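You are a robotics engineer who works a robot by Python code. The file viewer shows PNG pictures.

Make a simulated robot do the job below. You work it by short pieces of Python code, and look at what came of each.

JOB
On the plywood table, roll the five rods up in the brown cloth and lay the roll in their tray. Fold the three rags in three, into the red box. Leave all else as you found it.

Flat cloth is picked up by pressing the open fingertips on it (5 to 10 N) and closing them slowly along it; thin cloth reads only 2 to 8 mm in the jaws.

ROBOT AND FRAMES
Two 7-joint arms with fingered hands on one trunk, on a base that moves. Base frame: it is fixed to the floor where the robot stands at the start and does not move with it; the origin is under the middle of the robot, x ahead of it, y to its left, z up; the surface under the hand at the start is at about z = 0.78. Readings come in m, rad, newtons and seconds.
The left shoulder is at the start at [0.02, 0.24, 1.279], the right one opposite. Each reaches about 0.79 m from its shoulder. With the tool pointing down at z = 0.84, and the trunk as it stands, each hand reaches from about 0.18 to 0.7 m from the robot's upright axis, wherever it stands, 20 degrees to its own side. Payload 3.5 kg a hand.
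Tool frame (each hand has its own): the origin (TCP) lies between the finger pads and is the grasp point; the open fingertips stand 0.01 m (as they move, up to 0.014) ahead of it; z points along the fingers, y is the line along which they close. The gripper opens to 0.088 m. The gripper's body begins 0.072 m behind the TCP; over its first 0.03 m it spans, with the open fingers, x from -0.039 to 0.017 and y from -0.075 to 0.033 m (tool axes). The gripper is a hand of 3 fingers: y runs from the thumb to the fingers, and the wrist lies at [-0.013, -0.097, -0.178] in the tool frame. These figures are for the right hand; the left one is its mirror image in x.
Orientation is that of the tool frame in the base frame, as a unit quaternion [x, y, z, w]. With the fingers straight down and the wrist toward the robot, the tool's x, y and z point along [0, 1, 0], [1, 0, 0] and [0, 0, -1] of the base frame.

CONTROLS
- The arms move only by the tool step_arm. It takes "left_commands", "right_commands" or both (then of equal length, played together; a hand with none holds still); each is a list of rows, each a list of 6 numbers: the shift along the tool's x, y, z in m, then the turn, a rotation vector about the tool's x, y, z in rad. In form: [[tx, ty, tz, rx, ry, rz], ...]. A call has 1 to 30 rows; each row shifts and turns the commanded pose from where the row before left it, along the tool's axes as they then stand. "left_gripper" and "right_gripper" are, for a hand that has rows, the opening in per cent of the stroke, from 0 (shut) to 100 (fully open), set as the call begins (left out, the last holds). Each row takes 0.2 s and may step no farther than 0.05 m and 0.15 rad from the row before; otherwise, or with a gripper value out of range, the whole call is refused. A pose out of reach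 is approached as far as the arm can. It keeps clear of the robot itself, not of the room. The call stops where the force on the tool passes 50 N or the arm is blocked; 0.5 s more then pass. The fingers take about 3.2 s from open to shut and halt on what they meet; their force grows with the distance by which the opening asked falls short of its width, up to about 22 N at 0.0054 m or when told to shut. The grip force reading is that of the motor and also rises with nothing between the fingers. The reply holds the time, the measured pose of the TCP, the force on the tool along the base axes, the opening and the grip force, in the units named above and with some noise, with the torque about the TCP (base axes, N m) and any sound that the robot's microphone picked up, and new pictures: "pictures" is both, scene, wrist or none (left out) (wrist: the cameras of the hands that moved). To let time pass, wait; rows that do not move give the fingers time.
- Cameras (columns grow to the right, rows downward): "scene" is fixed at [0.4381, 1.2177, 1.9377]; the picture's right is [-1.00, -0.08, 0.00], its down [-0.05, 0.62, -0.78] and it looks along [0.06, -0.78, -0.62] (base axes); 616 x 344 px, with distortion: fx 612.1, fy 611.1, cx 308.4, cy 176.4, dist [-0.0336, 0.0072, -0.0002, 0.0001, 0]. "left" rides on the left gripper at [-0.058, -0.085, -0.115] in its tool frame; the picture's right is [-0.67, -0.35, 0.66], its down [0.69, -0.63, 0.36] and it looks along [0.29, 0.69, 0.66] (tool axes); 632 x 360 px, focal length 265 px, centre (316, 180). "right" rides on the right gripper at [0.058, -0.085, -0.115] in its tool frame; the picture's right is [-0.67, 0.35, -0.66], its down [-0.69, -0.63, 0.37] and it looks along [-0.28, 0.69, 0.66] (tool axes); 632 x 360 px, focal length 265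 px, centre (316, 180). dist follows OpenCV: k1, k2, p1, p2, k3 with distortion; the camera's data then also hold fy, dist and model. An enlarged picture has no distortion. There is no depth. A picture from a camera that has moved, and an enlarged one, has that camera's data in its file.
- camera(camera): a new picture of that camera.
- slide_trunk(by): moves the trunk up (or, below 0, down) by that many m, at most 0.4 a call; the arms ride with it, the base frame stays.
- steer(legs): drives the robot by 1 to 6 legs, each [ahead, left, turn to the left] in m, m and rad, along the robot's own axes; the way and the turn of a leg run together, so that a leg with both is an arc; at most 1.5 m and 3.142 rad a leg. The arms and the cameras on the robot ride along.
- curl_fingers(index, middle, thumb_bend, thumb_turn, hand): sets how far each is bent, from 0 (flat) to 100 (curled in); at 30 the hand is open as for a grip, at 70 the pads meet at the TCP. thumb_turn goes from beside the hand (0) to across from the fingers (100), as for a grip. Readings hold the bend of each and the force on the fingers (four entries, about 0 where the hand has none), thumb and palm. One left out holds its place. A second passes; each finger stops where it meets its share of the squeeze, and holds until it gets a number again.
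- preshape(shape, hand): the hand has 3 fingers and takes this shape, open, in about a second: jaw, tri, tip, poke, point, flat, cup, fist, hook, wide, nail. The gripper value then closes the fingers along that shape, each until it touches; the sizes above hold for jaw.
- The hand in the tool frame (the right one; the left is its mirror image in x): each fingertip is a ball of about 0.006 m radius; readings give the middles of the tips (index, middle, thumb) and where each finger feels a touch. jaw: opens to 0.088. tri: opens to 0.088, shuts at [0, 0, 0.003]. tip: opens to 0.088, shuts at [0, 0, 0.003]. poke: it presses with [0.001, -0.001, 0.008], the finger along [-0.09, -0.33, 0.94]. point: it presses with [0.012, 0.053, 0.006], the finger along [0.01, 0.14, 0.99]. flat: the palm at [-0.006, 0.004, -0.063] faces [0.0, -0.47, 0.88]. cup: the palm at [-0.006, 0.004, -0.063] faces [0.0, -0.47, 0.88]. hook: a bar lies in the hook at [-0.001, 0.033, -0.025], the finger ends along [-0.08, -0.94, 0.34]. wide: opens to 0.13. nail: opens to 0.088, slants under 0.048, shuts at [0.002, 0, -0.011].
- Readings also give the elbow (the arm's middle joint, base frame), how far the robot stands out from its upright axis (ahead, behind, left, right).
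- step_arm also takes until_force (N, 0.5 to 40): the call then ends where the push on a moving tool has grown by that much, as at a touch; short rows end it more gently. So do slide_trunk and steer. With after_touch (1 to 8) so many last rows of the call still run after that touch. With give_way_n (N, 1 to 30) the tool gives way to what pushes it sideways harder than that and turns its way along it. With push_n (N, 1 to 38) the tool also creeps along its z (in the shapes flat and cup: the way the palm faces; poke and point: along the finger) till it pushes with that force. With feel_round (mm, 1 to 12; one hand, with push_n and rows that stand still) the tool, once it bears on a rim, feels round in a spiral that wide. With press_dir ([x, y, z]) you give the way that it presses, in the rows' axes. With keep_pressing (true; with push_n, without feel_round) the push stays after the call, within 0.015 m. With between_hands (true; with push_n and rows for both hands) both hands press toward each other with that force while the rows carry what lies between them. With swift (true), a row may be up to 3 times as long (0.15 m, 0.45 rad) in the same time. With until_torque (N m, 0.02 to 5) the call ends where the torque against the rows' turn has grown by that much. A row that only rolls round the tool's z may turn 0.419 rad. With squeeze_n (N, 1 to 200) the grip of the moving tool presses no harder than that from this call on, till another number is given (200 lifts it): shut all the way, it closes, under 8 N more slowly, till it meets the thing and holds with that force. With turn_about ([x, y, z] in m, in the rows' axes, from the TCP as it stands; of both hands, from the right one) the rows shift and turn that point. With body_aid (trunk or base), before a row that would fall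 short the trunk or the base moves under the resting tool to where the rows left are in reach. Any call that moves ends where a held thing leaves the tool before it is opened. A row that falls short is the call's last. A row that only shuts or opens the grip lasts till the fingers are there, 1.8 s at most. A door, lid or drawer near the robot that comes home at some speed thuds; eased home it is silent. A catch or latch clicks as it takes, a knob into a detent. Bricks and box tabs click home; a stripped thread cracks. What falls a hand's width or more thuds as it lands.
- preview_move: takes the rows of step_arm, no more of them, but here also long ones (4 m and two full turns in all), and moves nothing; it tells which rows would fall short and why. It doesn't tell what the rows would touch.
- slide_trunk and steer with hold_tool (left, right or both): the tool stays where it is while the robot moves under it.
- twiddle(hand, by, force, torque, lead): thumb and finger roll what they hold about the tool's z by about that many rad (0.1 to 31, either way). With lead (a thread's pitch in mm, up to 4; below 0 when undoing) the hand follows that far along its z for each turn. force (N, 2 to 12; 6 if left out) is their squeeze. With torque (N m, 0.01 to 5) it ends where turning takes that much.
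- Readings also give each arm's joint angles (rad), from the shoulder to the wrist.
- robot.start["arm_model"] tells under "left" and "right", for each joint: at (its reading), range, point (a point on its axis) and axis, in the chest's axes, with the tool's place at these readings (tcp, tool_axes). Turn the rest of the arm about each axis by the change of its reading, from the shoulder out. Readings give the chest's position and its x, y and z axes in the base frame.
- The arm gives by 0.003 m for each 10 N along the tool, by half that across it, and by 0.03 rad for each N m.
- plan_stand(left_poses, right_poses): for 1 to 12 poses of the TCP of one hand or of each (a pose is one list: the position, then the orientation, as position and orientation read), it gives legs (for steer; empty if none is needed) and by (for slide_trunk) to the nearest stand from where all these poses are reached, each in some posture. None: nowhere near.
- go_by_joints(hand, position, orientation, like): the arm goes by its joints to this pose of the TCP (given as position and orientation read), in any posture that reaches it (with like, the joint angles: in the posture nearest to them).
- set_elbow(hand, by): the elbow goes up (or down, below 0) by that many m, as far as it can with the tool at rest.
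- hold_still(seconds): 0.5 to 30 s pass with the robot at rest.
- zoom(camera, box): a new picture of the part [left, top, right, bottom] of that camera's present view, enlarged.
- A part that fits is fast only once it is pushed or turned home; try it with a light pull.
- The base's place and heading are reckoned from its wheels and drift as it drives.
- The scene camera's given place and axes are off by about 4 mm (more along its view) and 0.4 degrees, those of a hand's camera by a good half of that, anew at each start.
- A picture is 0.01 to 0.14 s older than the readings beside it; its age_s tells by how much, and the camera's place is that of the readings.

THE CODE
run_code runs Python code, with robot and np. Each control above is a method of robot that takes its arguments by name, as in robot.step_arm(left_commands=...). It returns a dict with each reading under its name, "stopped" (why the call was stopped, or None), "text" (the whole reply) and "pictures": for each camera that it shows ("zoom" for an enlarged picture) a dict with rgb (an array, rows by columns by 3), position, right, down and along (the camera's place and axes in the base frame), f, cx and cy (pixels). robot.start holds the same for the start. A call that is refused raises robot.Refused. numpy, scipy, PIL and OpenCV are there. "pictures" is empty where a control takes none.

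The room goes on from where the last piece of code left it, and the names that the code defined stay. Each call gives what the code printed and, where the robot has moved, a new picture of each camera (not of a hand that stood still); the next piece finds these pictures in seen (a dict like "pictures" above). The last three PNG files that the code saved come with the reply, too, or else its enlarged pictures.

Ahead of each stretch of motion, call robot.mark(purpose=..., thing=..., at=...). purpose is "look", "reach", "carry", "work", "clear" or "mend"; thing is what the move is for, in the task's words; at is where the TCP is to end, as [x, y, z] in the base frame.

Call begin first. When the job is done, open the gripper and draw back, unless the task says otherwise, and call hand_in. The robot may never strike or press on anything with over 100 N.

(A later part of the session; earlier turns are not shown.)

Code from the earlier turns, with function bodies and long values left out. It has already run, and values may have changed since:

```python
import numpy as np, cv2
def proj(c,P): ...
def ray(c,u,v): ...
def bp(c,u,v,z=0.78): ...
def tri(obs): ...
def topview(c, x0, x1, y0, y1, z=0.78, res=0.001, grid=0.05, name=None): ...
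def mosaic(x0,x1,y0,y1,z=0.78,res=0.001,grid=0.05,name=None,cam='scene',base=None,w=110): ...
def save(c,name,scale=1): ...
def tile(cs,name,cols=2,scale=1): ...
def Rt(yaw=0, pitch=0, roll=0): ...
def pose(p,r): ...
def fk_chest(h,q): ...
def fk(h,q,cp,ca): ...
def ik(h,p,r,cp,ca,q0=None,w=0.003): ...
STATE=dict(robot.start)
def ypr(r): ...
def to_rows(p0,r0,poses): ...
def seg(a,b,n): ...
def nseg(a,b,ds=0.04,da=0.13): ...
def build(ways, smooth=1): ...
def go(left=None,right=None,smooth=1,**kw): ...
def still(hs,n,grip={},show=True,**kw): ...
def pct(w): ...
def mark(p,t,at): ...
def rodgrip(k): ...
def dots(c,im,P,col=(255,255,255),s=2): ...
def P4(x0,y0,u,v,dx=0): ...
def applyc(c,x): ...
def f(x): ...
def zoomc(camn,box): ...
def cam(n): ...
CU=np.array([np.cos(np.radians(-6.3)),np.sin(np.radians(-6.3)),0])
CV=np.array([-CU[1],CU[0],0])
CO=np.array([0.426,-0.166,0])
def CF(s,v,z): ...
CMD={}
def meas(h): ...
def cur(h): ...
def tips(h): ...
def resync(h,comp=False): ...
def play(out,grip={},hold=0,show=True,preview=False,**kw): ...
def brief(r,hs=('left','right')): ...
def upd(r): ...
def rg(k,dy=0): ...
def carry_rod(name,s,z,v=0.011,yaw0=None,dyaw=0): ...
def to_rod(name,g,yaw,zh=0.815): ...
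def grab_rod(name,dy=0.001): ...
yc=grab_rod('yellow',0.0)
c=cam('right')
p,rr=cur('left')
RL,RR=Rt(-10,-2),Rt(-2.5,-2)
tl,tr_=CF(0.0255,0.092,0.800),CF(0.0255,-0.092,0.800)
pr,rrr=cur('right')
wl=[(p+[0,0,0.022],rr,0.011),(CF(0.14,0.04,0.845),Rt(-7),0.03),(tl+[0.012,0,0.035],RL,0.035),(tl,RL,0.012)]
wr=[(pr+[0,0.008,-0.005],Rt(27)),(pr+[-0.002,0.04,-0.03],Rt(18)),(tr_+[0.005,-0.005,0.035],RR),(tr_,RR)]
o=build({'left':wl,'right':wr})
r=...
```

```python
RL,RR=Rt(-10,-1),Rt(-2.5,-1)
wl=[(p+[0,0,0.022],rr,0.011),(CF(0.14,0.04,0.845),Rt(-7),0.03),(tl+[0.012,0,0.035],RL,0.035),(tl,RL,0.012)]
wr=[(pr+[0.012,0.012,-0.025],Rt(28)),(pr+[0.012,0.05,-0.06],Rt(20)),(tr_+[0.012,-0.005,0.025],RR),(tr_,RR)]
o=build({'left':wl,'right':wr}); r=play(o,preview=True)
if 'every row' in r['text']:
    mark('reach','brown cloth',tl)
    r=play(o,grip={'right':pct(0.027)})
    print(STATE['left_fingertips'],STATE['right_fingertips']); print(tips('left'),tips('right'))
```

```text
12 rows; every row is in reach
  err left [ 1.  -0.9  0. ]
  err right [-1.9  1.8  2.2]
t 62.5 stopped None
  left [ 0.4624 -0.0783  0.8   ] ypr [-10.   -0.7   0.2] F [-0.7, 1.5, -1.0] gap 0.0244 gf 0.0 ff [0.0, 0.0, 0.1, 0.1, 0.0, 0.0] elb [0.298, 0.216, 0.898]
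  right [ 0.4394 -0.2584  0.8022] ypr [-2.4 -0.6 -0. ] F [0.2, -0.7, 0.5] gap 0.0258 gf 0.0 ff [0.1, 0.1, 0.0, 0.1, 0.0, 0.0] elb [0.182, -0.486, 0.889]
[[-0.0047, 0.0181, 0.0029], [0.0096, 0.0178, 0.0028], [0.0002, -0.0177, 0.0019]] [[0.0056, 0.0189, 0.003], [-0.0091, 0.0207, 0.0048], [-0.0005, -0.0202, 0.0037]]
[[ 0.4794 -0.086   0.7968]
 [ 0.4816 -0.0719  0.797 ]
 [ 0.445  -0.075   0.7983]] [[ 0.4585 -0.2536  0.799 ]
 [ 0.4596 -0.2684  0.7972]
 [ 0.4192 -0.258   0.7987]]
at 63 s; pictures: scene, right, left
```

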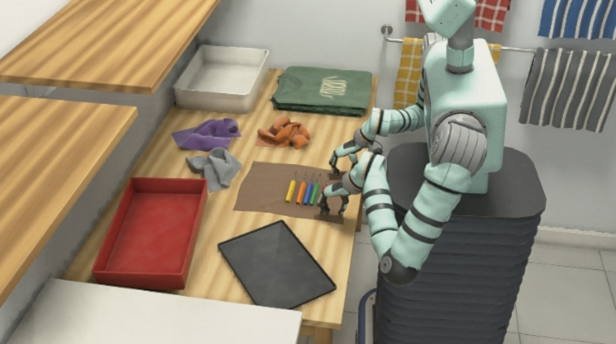

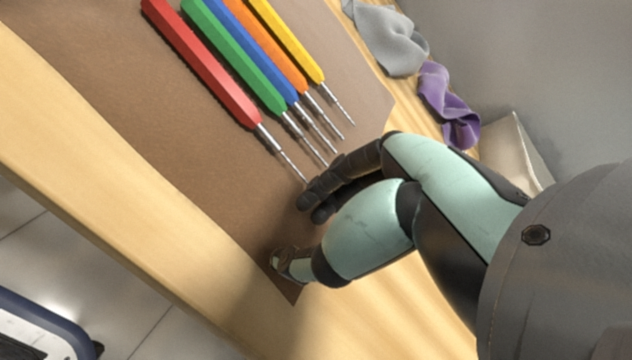

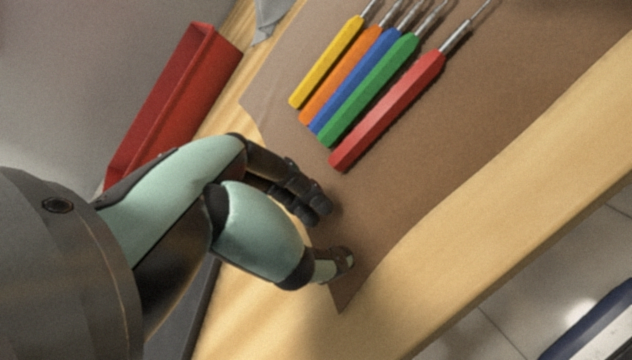

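```python
mark('reach','brown cloth',[0.458,-0.078,0.791])
r=go(left=[([0.4575,-0.0775,0.7925],RL,0.004)],right=[([0.441,-0.258,0.7935],RR,0.004)],smooth=0)
r=still(['left','right'],4,push_n=6)
print(STATE.get('left_touch'),STATE.get('right_touch'))
r=still(['left','right'],8,grip={'left':0,'right':0},push_n=6,squeeze_n=200)
print(STATE['left_fingertips'],STATE['right_fingertips'])
a=zoomc('left',[250,170,410,320]);b=zoomc('right',[220,170,380,320]); c=zoomc('scene',[280,150,380,235]); tile([a,b,c],'a.png')
```

```text
err left [ 1.3 -1.   0. ]
  err right [ 0.1 -0.1 -0.5]
t 63.5 stopped None
  left [ 0.4588 -0.0785  0.7925] ypr [-10.   -0.7   0.2] F [-0.8, -0.1, -0.8] gap 0.0244 gf 0.1 ff [0.0, 0.0, 0.1, 0.0, 0.0, 0.1] elb [0.295, 0.218, 0.898]
  right [ 0.4411 -0.2581  0.793 ] ypr [-2.5 -1.2 -0.1] F [0.8, -0.5, 0.4] gap 0.0258 gf 0.1 ff [0.0, 0.0, 0.0, 0.0, 0.0, 0.0] elb [0.183, -0.487, 0.89]
t 64.8 stopped None
  left [ 0.459  -0.0784  0.7896] ypr [-9.9 -0.4  0. ] F [0.04, -0.12, 5.07] gap 0.0256 gf 0.1 ff [0.0, 0.0, 0.0, 0.0, 0.1, 0.1] elb [0.295, 0.22, 0.899]
  right [ 0.4408 -0.2584  0.7907] ypr [-2.5 -1.1 -0.1] F [1.33, -0.29, 4.7] gap 0.0262 gf 0.0 ff [0.0, 0.1, 0.1, 0.1, 0.0, 0.1] elb [0.183, -0.489, 0.891]
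[[-0.0057, 0.0065, 0.0037], [0.0099, 0.007, 0.0028], [0.0005, -0.0089, 0.0034]] None
t 68.3 stopped None
  left [ 0.4581 -0.0788  0.7907] ypr [-10.   -0.6   0.2] F [-1.16, -1.04, 5.5] gap 0.0 gf 22.1 ff [0.1, 0.1, 0.0, 0.0, 0.0, 0.1] elb [0.2949, 0.218, 0.898]
  right [ 0.4409 -0.2576  0.7908] ypr [-2.5 -1.2  0.1] F [1.11, 0.7, 5.26] gap 0.0 gf 21.9 ff [0.1, 0.0, 0.0, 0.0, 0.1, 0.0] elb [0.183, -0.488, 0.89]
[[-0.0048, -0.0022, 0.0021], [0.0096, 0.0003, 0.0044], [0.0012, 0.0001, 0.0018]] [[0.0057, 0.0036, 0.0033], [-0.0085, 0.002, 0.0033], [0.0, -0.0027, 0.0028]]
at 69 s; pictures: scene, right, left, a.png
```

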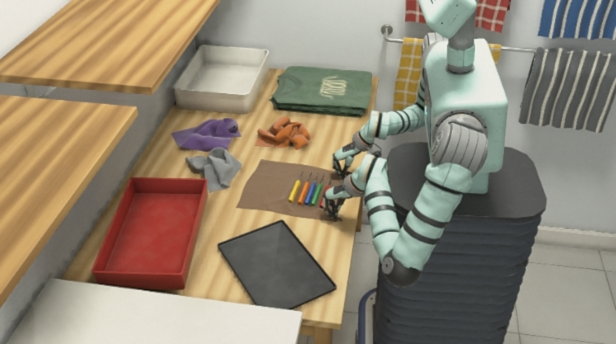

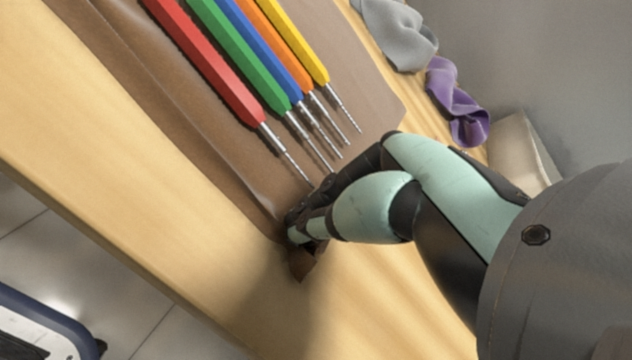

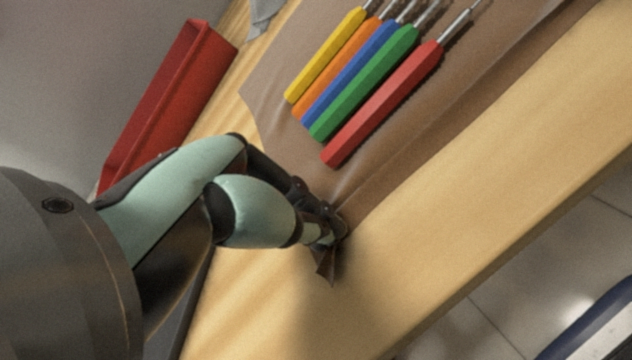

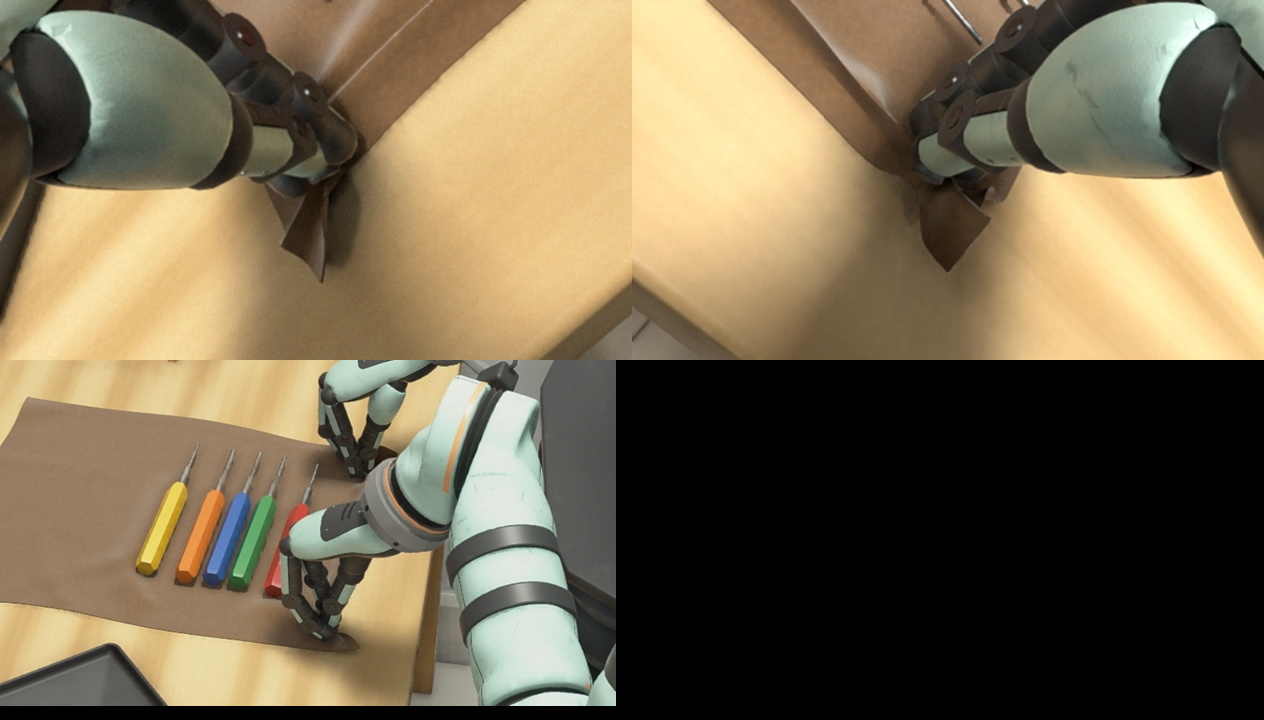

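```python
def toCF(p): d=np.array(p)-CO; return np.array([d@CU,d@CV])
a=topview(cam('right'),0.42,0.76,-0.34,-0.04,z=0.7885,res=0.0005,grid=0.02)
b=topview(cam('left'),0.42,0.76,-0.34,-0.04,z=0.7885,res=0.0005,grid=0.02)
tile([b,a],'a.png')
print(CMD['left'][0],CMD['right'][0],meas('left')[0],meas('right')[0])
```

```text
[ 0.4575 -0.0775  0.7925] [ 0.441  -0.258   0.7935] [ 0.4581 -0.0788  0.7907] [ 0.4409 -0.2576  0.7908]
at 72 s; pictures: a.png
```

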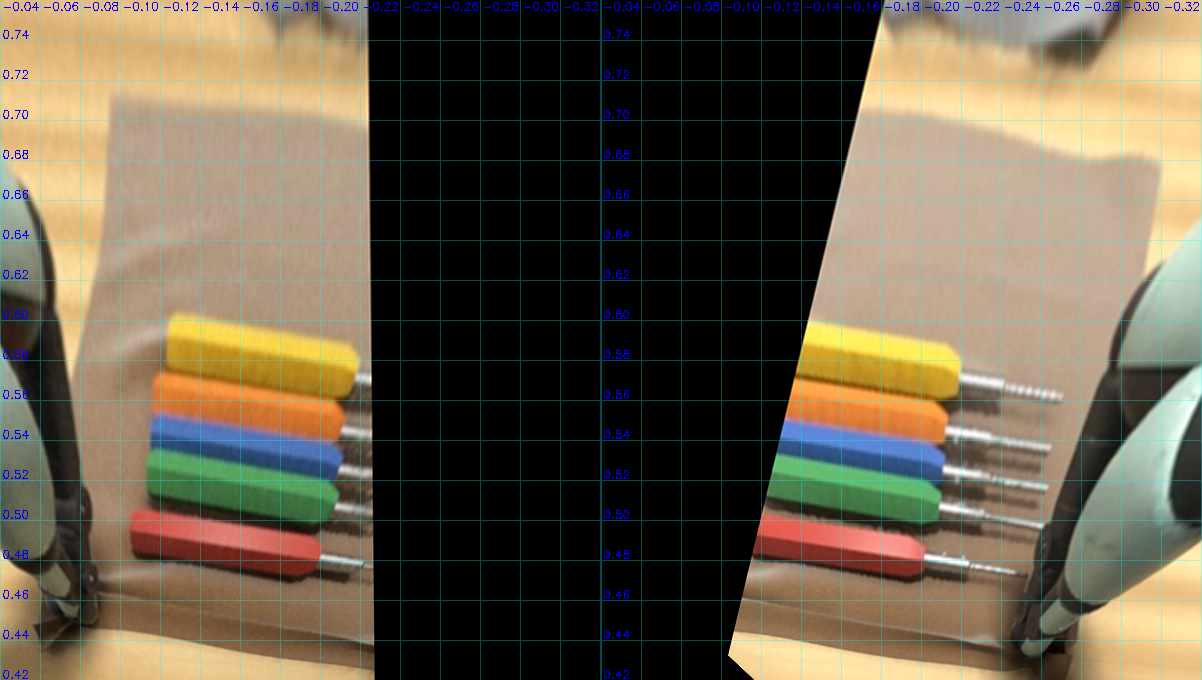

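```python
def still(hs,n,grip={},show=True,**kw):
    if isinstance(hs,str): hs=[hs]
    a={h+'_commands':[[0.]*6]*n for h in hs}; a.update({h+'_gripper':float(g) for h,g in grip.items()})
    r=upd(robot.step_arm(**a,**kw))
    if 'push_n' in kw or r['stopped']:
        for h in hs: resync(h,True)
    if show: brief(r,hs)
    return r
resync('left',True);resync('right',True)
pl,pr=meas('left')[0],meas('right')[0]
U=np.array([np.cos(np.radians(-7.5)),np.sin(np.radians(-7.5)),0])
path=[(0.002,0.803,-2),(0.010,0.818,-5),(0.032,0.834,-12),(0.072,0.840,-22),(0.112,0.833,-31),(0.142,0.821,-37),(0.158,0.810,-40)]
wl=[(np.r_[(pl+U*d)[:2],z],Rt(-10-1.5*d/0.158,pt),0.011) for d,z,pt in path]
wr=[(np.r_[(pr+U*d*0.985)[:2],z],Rt(-2.5-1.5*d/0.158,pt),0.011) for d,z,pt in path]
o=build({'left':wl,'right':wr}); r=play(o,preview=True)
if 'every row' in r['text']:
    mark('work','brown cloth',wl[-1][0])
    r=play(o)
    c=zoomc('scene',[250,145,370,225]); save(c,'a.png',2)
```

```text
20 rows; every row is in reach
  err left [ 0.7 -0.4 -1.6]
  err right [ 0.8 -0.8 -1.3]
t 79.2 stopped None
  left [ 0.6154 -0.0998  0.8084] ypr [-11.1 -40.1   0.3] F [-1.9, -1.0, 2.0] gap 0.0 gf 21.5 ff [0.0, 0.1, 0.0, 0.1, 0.1, 0.0] elb [0.447, 0.103, 0.994]
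  right [ 0.596  -0.2787  0.8087] ypr [ -3.8 -40.   -0. ] F [-1.0, 0.0, 2.4] gap 0.0 gf 3.2 ff [0.0, 0.1, 0.0, 0.0, 0.1, 0.0] elb [0.387, -0.43, 0.943]
at 79 s; pictures: scene, right, left, a.png
```

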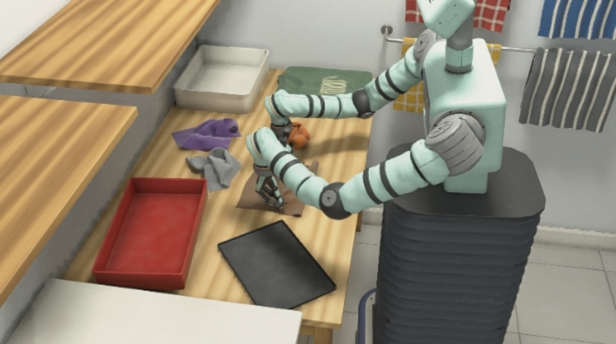

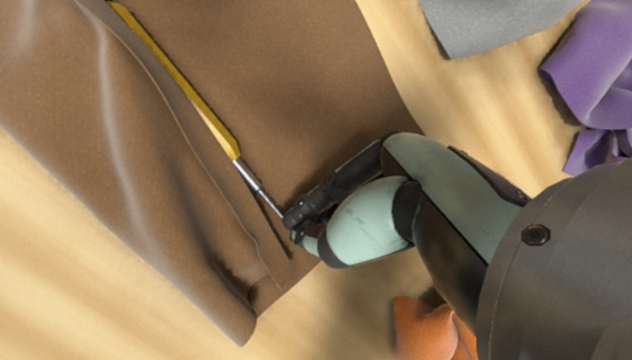

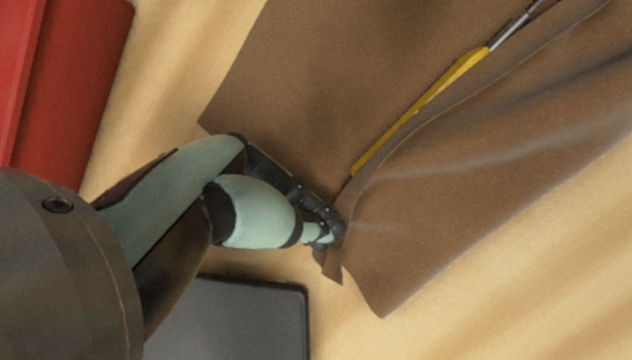

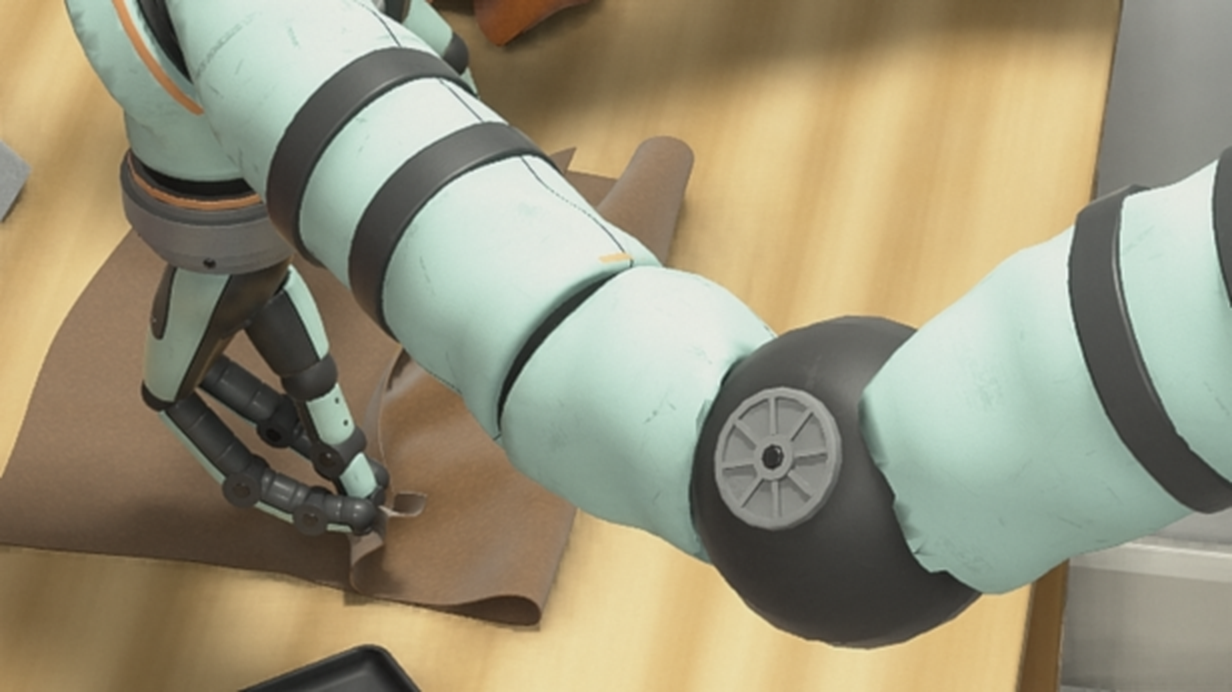

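```python
cL,cR=cam('left'),cam('right')
a=topview(cR,0.46,0.78,-0.34,-0.04,z=0.793,res=0.0005,grid=0.02)
b=topview(cL,0.46,0.78,-0.34,-0.04,z=0.793,res=0.0005,grid=0.02)
tile([b,a],'a.png')
save(zoomc('right',[60,0,400,360]),'b.png',2); save(zoomc('left',[280,0,632,340]),'c.png',2)
print(STATE['right_fingertips'],STATE['left_fingertips'])
```

```text
[[0.0069, 0.003, 0.0041], [-0.0099, 0.0007, 0.0028], [-0.0011, -0.0007, 0.0]] [[-0.0048, -0.0022, 0.0021], [0.0096, 0.0003, 0.0044], [0.0013, 0.0004, 0.0021]]
at 82 s; pictures: a.png, b.png, c.png
```

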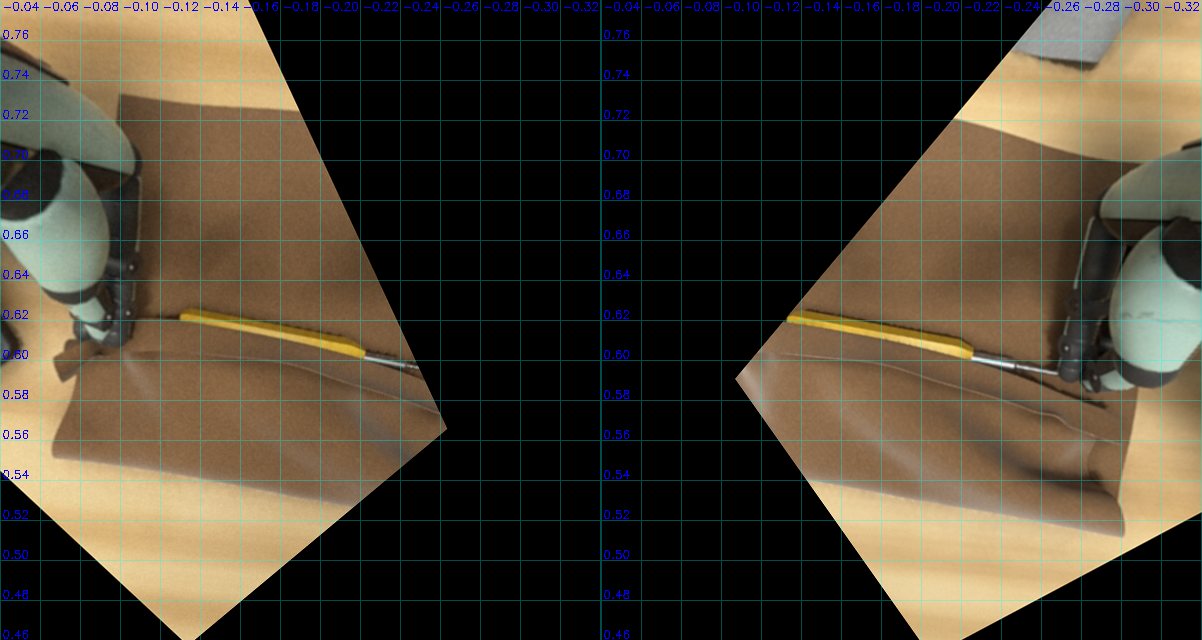

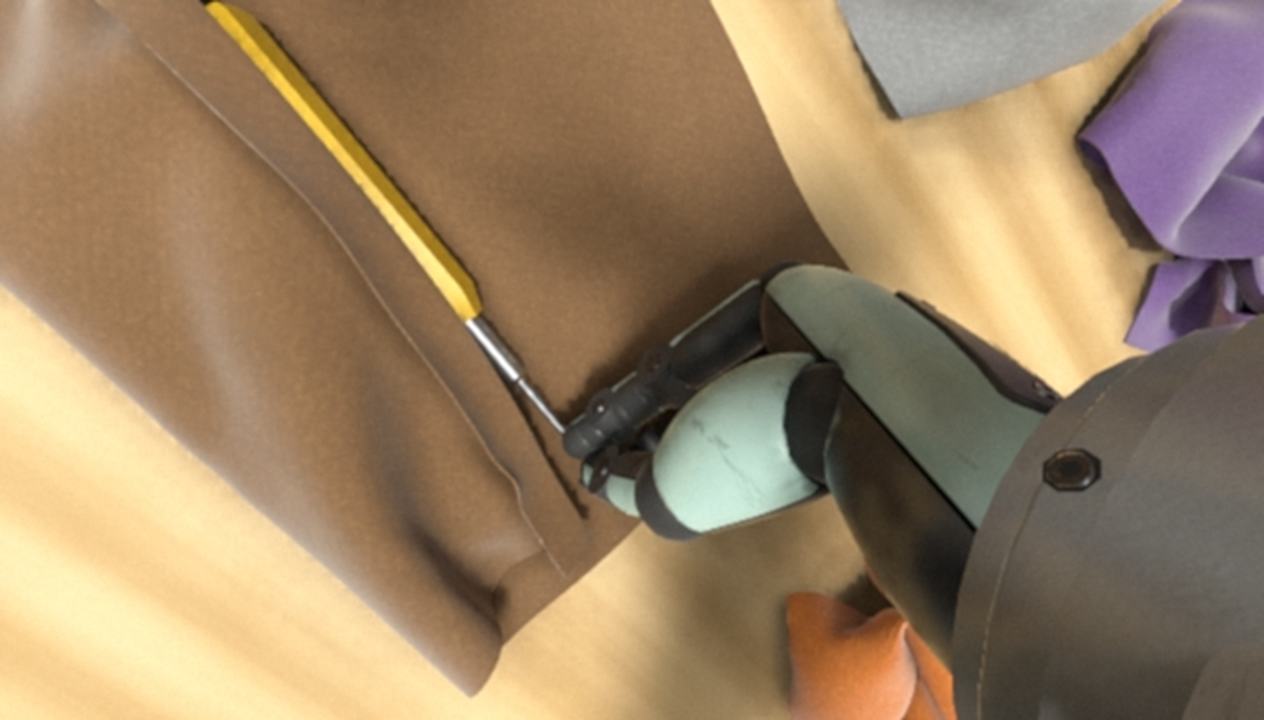

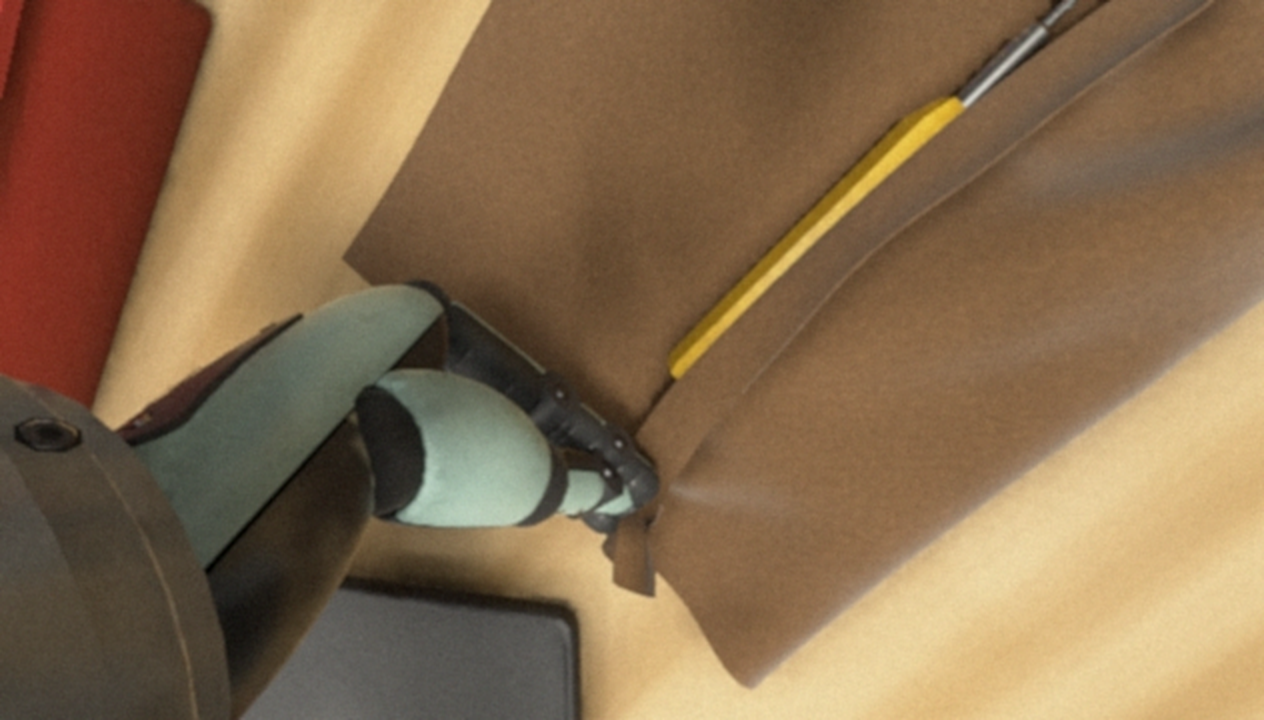

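```python
a=zoomc('right',[215,190,330,310]); b=zoomc('right',[90,0,230,130]); c=zoomc('left',[300,140,420,290]); d=zoomc('left',[470,0,632,100])
tile([a,b,c,d],'a.png')
e=zoomc('scene',[262,183,312,222]); f_=zoomc('scene',[285,150,335,185]); tile([e,f_],'b.png')
print('yellow shoulder',tri([(cR,236,160),(cL,490,47)]))
print('yellow butt',tri([(cR,107,3),(cL,353,176)]))
```

```text
yellow shoulder (array([ 0.6016, -0.2264,  0.7841]), [np.float64(0.0001), np.float64(0.0001)])
yellow butt (array([ 0.622 , -0.1289,  0.7841]), [np.float64(0.0005), np.float64(0.0005)])
at 82 s; pictures: a.png, b.png
```

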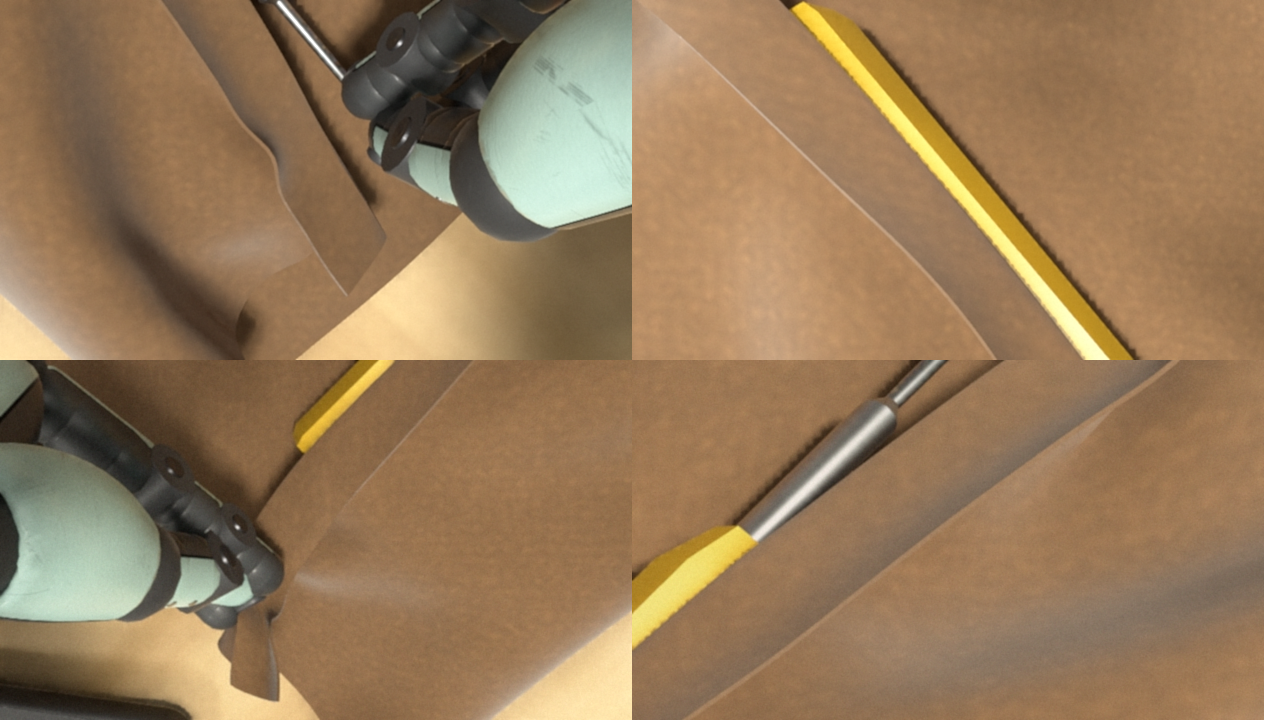

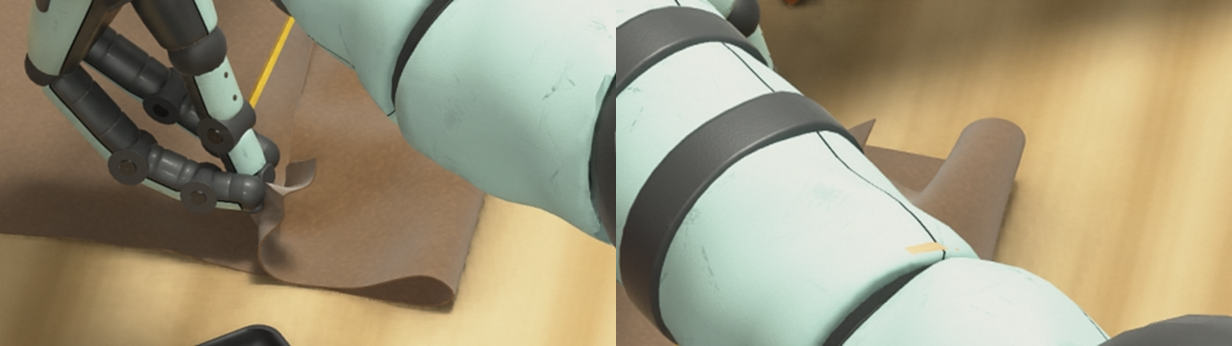

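```python
print('corner',tri([(a,348,295),(f_,875-616,120)]))
for z in (0.782,0.79,0.797): print(z,'crest end',bp(a,386,238,z),'shadow',bp(a,373,200,z),'kink',bp(a,276,160,z),'tip of shaft',bp(a,350,80,z),'tail edge',bp(a,350,313,z),bp(a,460,215,z),'fold end',bp(cR,241,347,z))
def curve3(cA,ptsA,cB,polyB):
    # for each pixel in A find the depth at which it falls on the polyline in B
    polyB=np.array(polyB,float); out=[]
    for u,v in ptsA:
        zs_=np.arange(0.775,0.83,0.0002); P=np.array([bp(cA,u,v,z) for z in zs_]); q=proj(cB,P); best=np.full(len(q),1e9)
        for s0,s1 in zip(polyB[:-1],polyB[1:]):
            t=np.clip(((q-s0)@(s1-s0))/((s1-s0)@(s1-s0)),0,1); best=np.minimum(best,np.linalg.norm(q-(s0+t[:,None]*(s1-s0)),axis=1))
        i=best.argmin(); out.append(P[i]); print('  ',(u,v),P[i],round(best[i],1))
    return np.array(out)
dd=d
print('crest'); curve3(dd,[(1000-632,1),(880-632,90),(755-632,184),(640-632,275)],cR,[(107,4),(150,57),(200,119),(232,161),(255,194),(275,227),(292,262)])
print('free edge'); curve3(dd,[(1170-632,2),(1020-632,105),(850-632,235),(700-632,348)],cR,[(52,3),(100,50),(155,103),(185,145),(225,200),(258,243),(262,262),(283,289)])
print('shaft',tri([(cR,256,188),(dd,893-632,45)]))
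```

```text
corner (array([ 0.5616, -0.2949,  0.8042]), [np.float64(0.0), np.float64(0.0)])
0.782 crest end [ 0.5698 -0.3041  0.782 ] shadow [ 0.5749 -0.2957  0.782 ] kink [ 0.5694 -0.2721  0.782 ] tip of shaft [ 0.5928 -0.2732  0.782 ] tail edge [ 0.5515 -0.3091  0.782 ] [ 0.5841 -0.3152  0.782 ] fold end [ 0.5075 -0.3091  0.782 ]
0.79 crest end [ 0.5717 -0.3003  0.79  ] shadow [ 0.5765 -0.2922  0.79  ] kink [ 0.5713 -0.2697  0.79  ] tip of shaft [ 0.5935 -0.2708  0.79  ] tail edge [ 0.5542 -0.305   0.79  ] [ 0.5853 -0.3108  0.79  ] fold end [ 0.5123 -0.305   0.79  ]
0.797 crest end [ 0.5733 -0.2969  0.797 ] shadow [ 0.5779 -0.2891  0.797 ] kink [ 0.5729 -0.2676  0.797 ] tip of shaft [ 0.5942 -0.2687  0.797 ] tail edge [ 0.5566 -0.3014  0.797 ] [ 0.5863 -0.3069  0.797 ] fold end [ 0.5165 -0.3014  0.797 ]
crest
   (368, 1) [ 0.5871 -0.2627  0.775 ] 0.4
   (248, 90) [ 0.5929 -0.2467  0.775 ] 0.0
   (123, 184) [ 0.6003 -0.2234  0.788 ] 0.0
   (8, 275) [ 0.6065 -0.2014  0.804 ] 0.0
free edge
   (538, 2) [ 0.5724 -0.2628  0.7876] 0.0
   (388, 105) [ 0.5829 -0.2354  0.8072] 0.0
   (218, 235) [ 0.5893 -0.2149  0.8092] 0.0
   (68, 348) [ 0.5956 -0.1954  0.8118] 0.0
shaft (array([ 0.5964, -0.2463,  0.7863]), [np.float64(0.0001), np.float64(0.0001)])
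at 82 s; pictures: none, as the robot has not moved
```

```python
resync('right')
tgt=np.array([0.5715,-0.2745,0.801])
mark('mend','brown cloth',tgt)
r=go(right=[([0.592,-0.278,0.822],Rt(-8,-30),0.007),([0.574,-0.275,0.823],Rt(-13,-13),0.007),(tgt,Rt(-13,-10),0.007)],grip={'right':pct(0.032)})
a=zoomc('right',[200,170,380,330]); b=zoomc('scene',[275,145,335,190]); tile([a,b],'a.png')
```

```text
err right [-0.8  0.6  0.3]
t 83.9 stopped None
  right [ 0.5707 -0.2739  0.8013] ypr [-13.1 -10.   -0. ] F [-0.3, 1.1, 1.5] gap 0.0329 gf 0.0 ff [0.1, 0.0, 0.0, 0.0, 0.0, 0.1] elb [0.311, -0.467, 0.909]
at 84 s; pictures: scene, right, a.png
```

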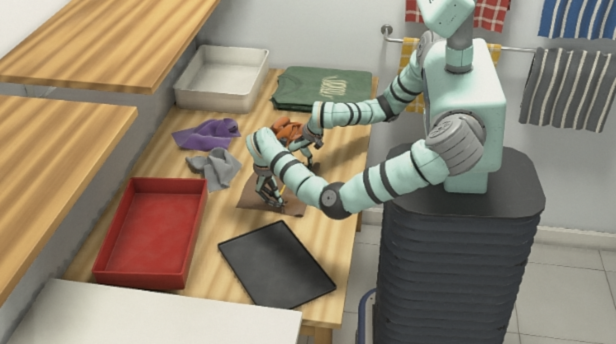

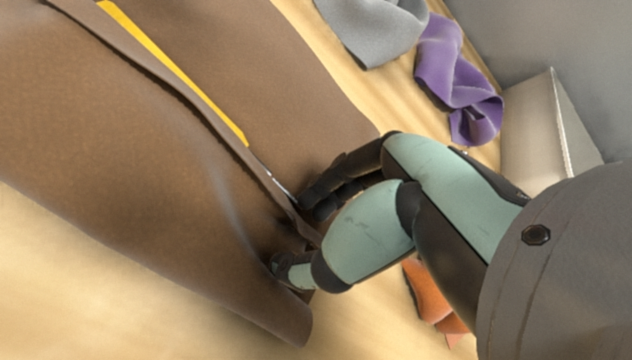

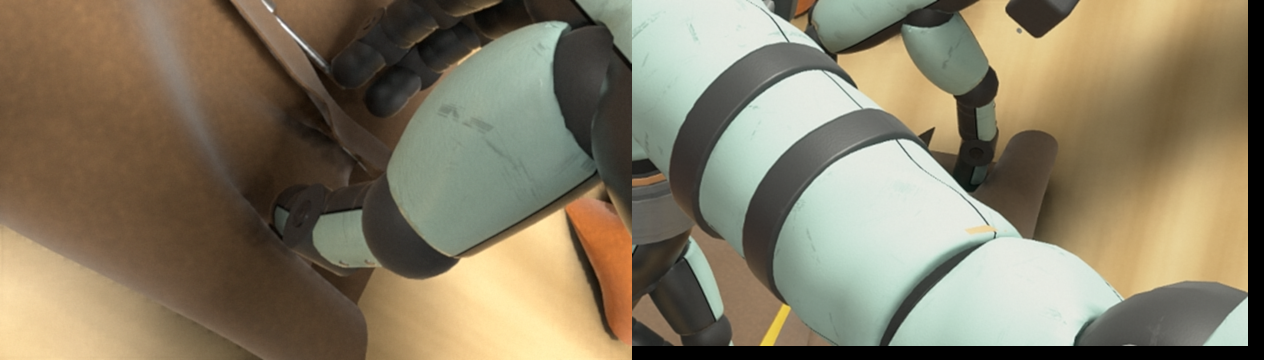

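```python
r=go(right=[([0.571,-0.2755,0.800],Rt(-13,-10))],grip={'right':0},hold=4,smooth=0)
print(STATE['right_fingertips'])
a=zoomc('right',[200,170,380,330]); b=zoomc('scene',[275,145,335,190]); tile([a,b],'a.png')
```

```text
err right [-0.2  0.1  0.9]
t 85.7 stopped None
  right [ 0.5708 -0.2754  0.8009] ypr [-13.1 -10.   -0. ] F [0.54, 0.96, 0.2] gap 0.0019 gf 0.1 ff [0.0, 0.0, 0.0, 0.1, 0.1, 0.0] elb [0.311, -0.469, 0.909]
[[0.0056, 0.0, 0.0024], [-0.0083, 0.0048, 0.003], [-0.0009, -0.0113, 0.0019]]
at 86 s; pictures: scene, right, a.png
```

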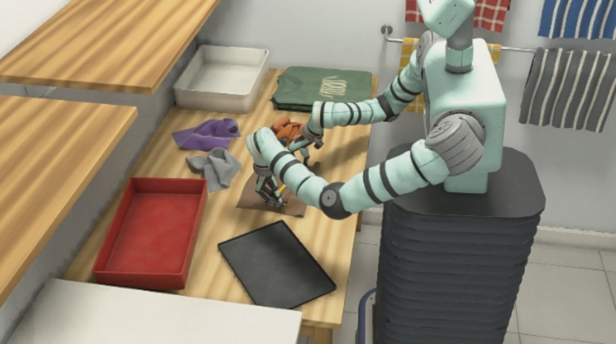

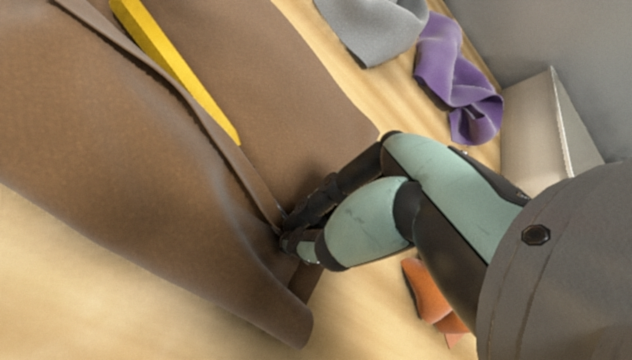

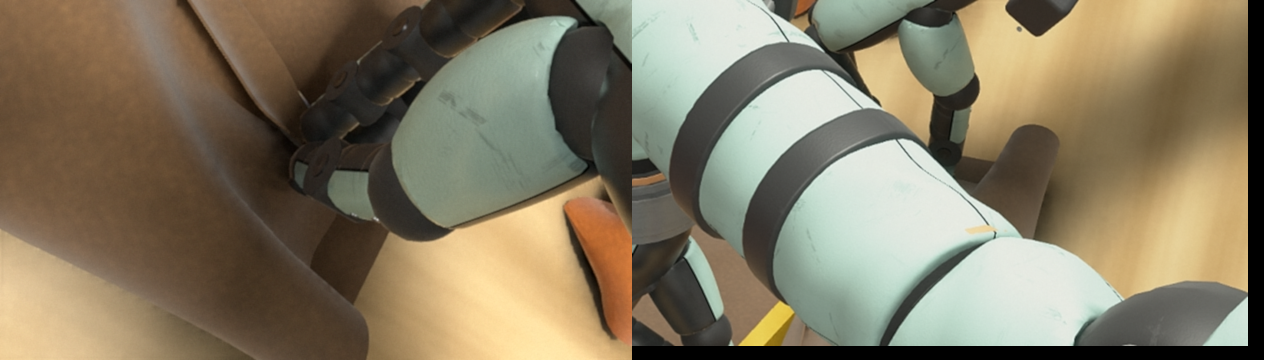

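```python
r=still('right',2)
print(STATE['right_fingertips'])
a=zoomc('right',[230,190,350,310]); b=zoomc('scene',[275,145,335,190]); c=cam('left'); d=zoomc('scene',[262,175,322,222]); tile([a,b,c,d],'a.png')
```

```text
t 87.4 stopped None
  right [ 0.5708 -0.2755  0.8008] ypr [-13.1 -10.   -0. ] F [0.52, 0.99, 0.14] gap 0.0 gf 21.8 ff [0.0, 0.0, 0.0, 0.0, 0.1, 0.0] elb [0.311, -0.469, 0.909]
[[0.0056, 0.0, 0.0024], [-0.0095, -0.0018, 0.0033], [-0.0011, 0.0018, 0.0026]]
at 87 s; pictures: scene, a.png
```

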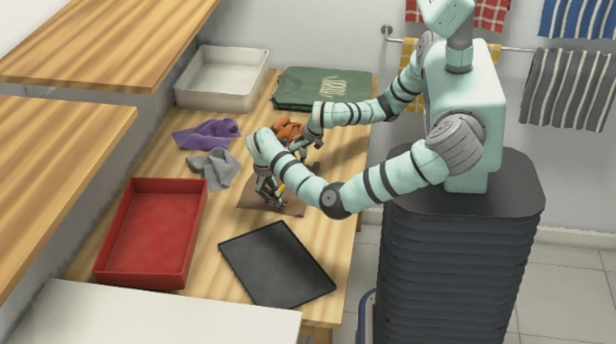

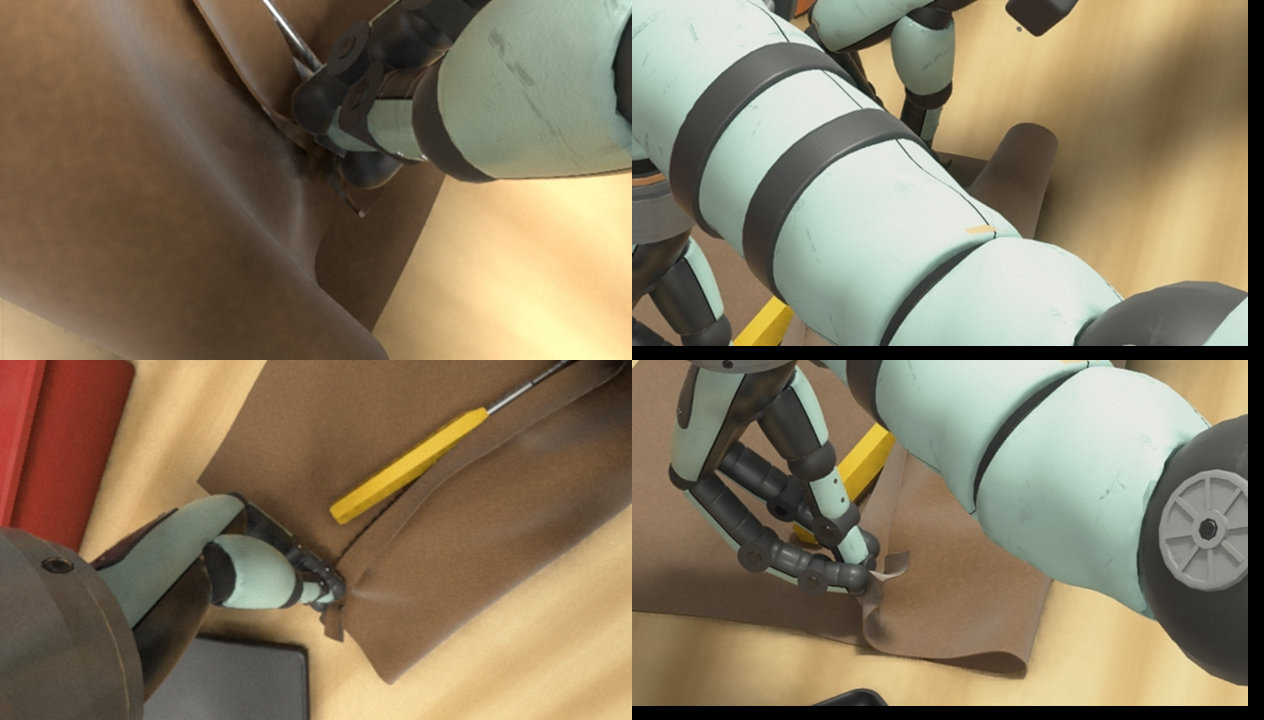

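```python
resync('left');resync('right')
wl=[([0.620,-0.1005,0.813],Rt(-11,-39),0.008),([0.645,-0.104,0.816],Rt(-11,-37),0.008),([0.662,-0.106,0.807],Rt(-11,-36),0.008)]
wr=[([0.578,-0.276,0.811],Rt(-12,-14),0.008),([0.612,-0.280,0.816],Rt(-9,-28),0.008),([0.634,-0.283,0.807],Rt(-8,-36),0.008)]
o=build({'left':wl,'right':wr}); r=play(o,preview=True)
if 'every row' in r['text']:
    mark('work','brown cloth',wl[-1][0])
    r=play(o)
    a=zoomc('right',[60,0,400,360]); c=zoomc('left',[280,0,632,340]); d=zoomc('scene',[240,165,320,225]); tile([c,a,d],'a.png')
```

```text
10 rows; every row is in reach
  err left [ 1.  -0.6 -0.4]
  err right [ 0.4 -0.2 -0.5]
t 89.9 stopped None
  left [ 0.663  -0.1066  0.8066] ypr [-11.4 -36.   -0.2] F [-1.1, -1.3, 0.8] gap 0.0 gf 21.8 ff [0.1, 0.0, 0.0, 0.0, 0.0, 0.1] elb [0.461, 0.079, 1.02]
  right [ 0.6344 -0.2832  0.8065] ypr [ -8.2 -36.3  -0.1] F [-0.6, 0.3, 0.3] gap 0.0 gf 3.2 ff [0.1, 0.0, 0.0, 0.1, 0.1, 0.1] elb [0.404, -0.426, 0.957]
at 90 s; pictures: scene, right, left, a.png
```

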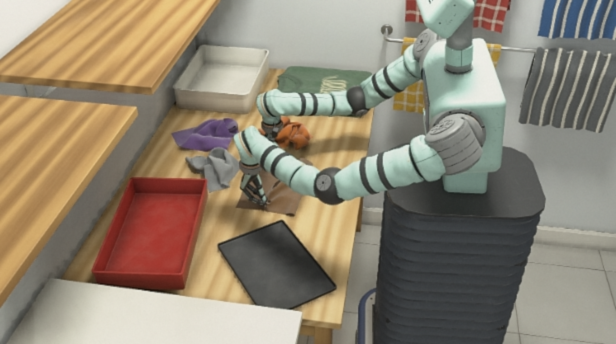

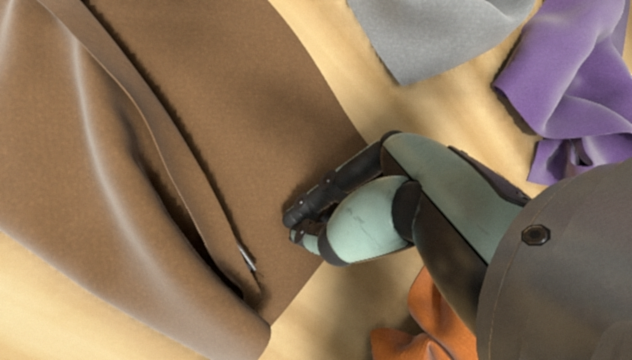

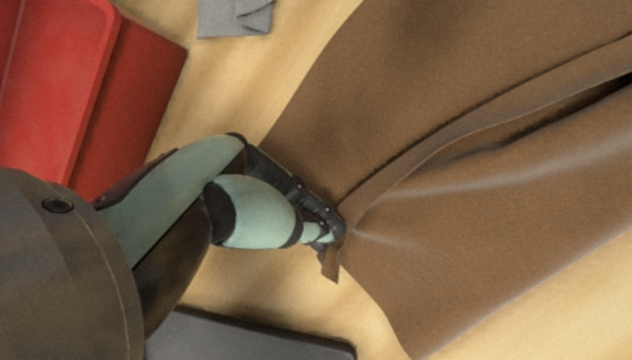

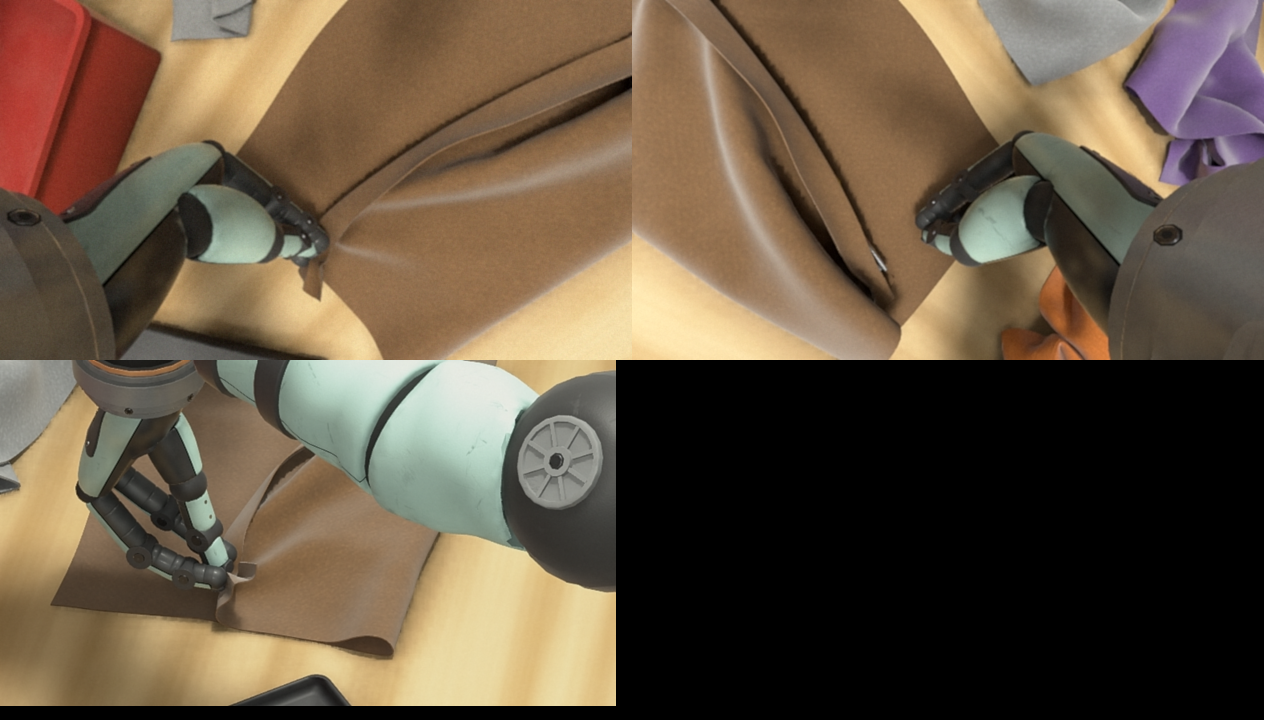

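```python
cL,cR=cam('left'),cam('right')
a=topview(cR,0.50,0.78,-0.34,-0.04,z=0.790,res=0.0005,grid=0.02)
b=topview(cL,0.50,0.78,-0.34,-0.04,z=0.790,res=0.0005,grid=0.02)
tile([b,a],'a.png')
print(STATE['right_fingertips'],STATE['right_bend'],STATE['left_bend'])
print('left fold end',bp(d,392,658-360,0.781),'tail far-left',bp(d,51,604-360,0.781),'flap side',bp(d,218,622-360,0.783))
tile([zoomc('right',[190,210,300,330]),zoomc('right',[20,0,220,190])],'b.png')
```

```text
[[0.0062, 0.0027, 0.0045], [-0.0103, 0.0012, 0.0026], [-0.0009, -0.0005, 0.0018]] [70.0, 71.0, 73.0, 100.0] [72.0, 71.0, 70.0, 100.0]
left fold end [ 0.5721 -0.0659  0.781 ] tail far-left [ 0.7455 -0.0916  0.781 ] flap side [ 0.6603 -0.0829  0.783 ]
at 91 s; pictures: a.png, b.png
```

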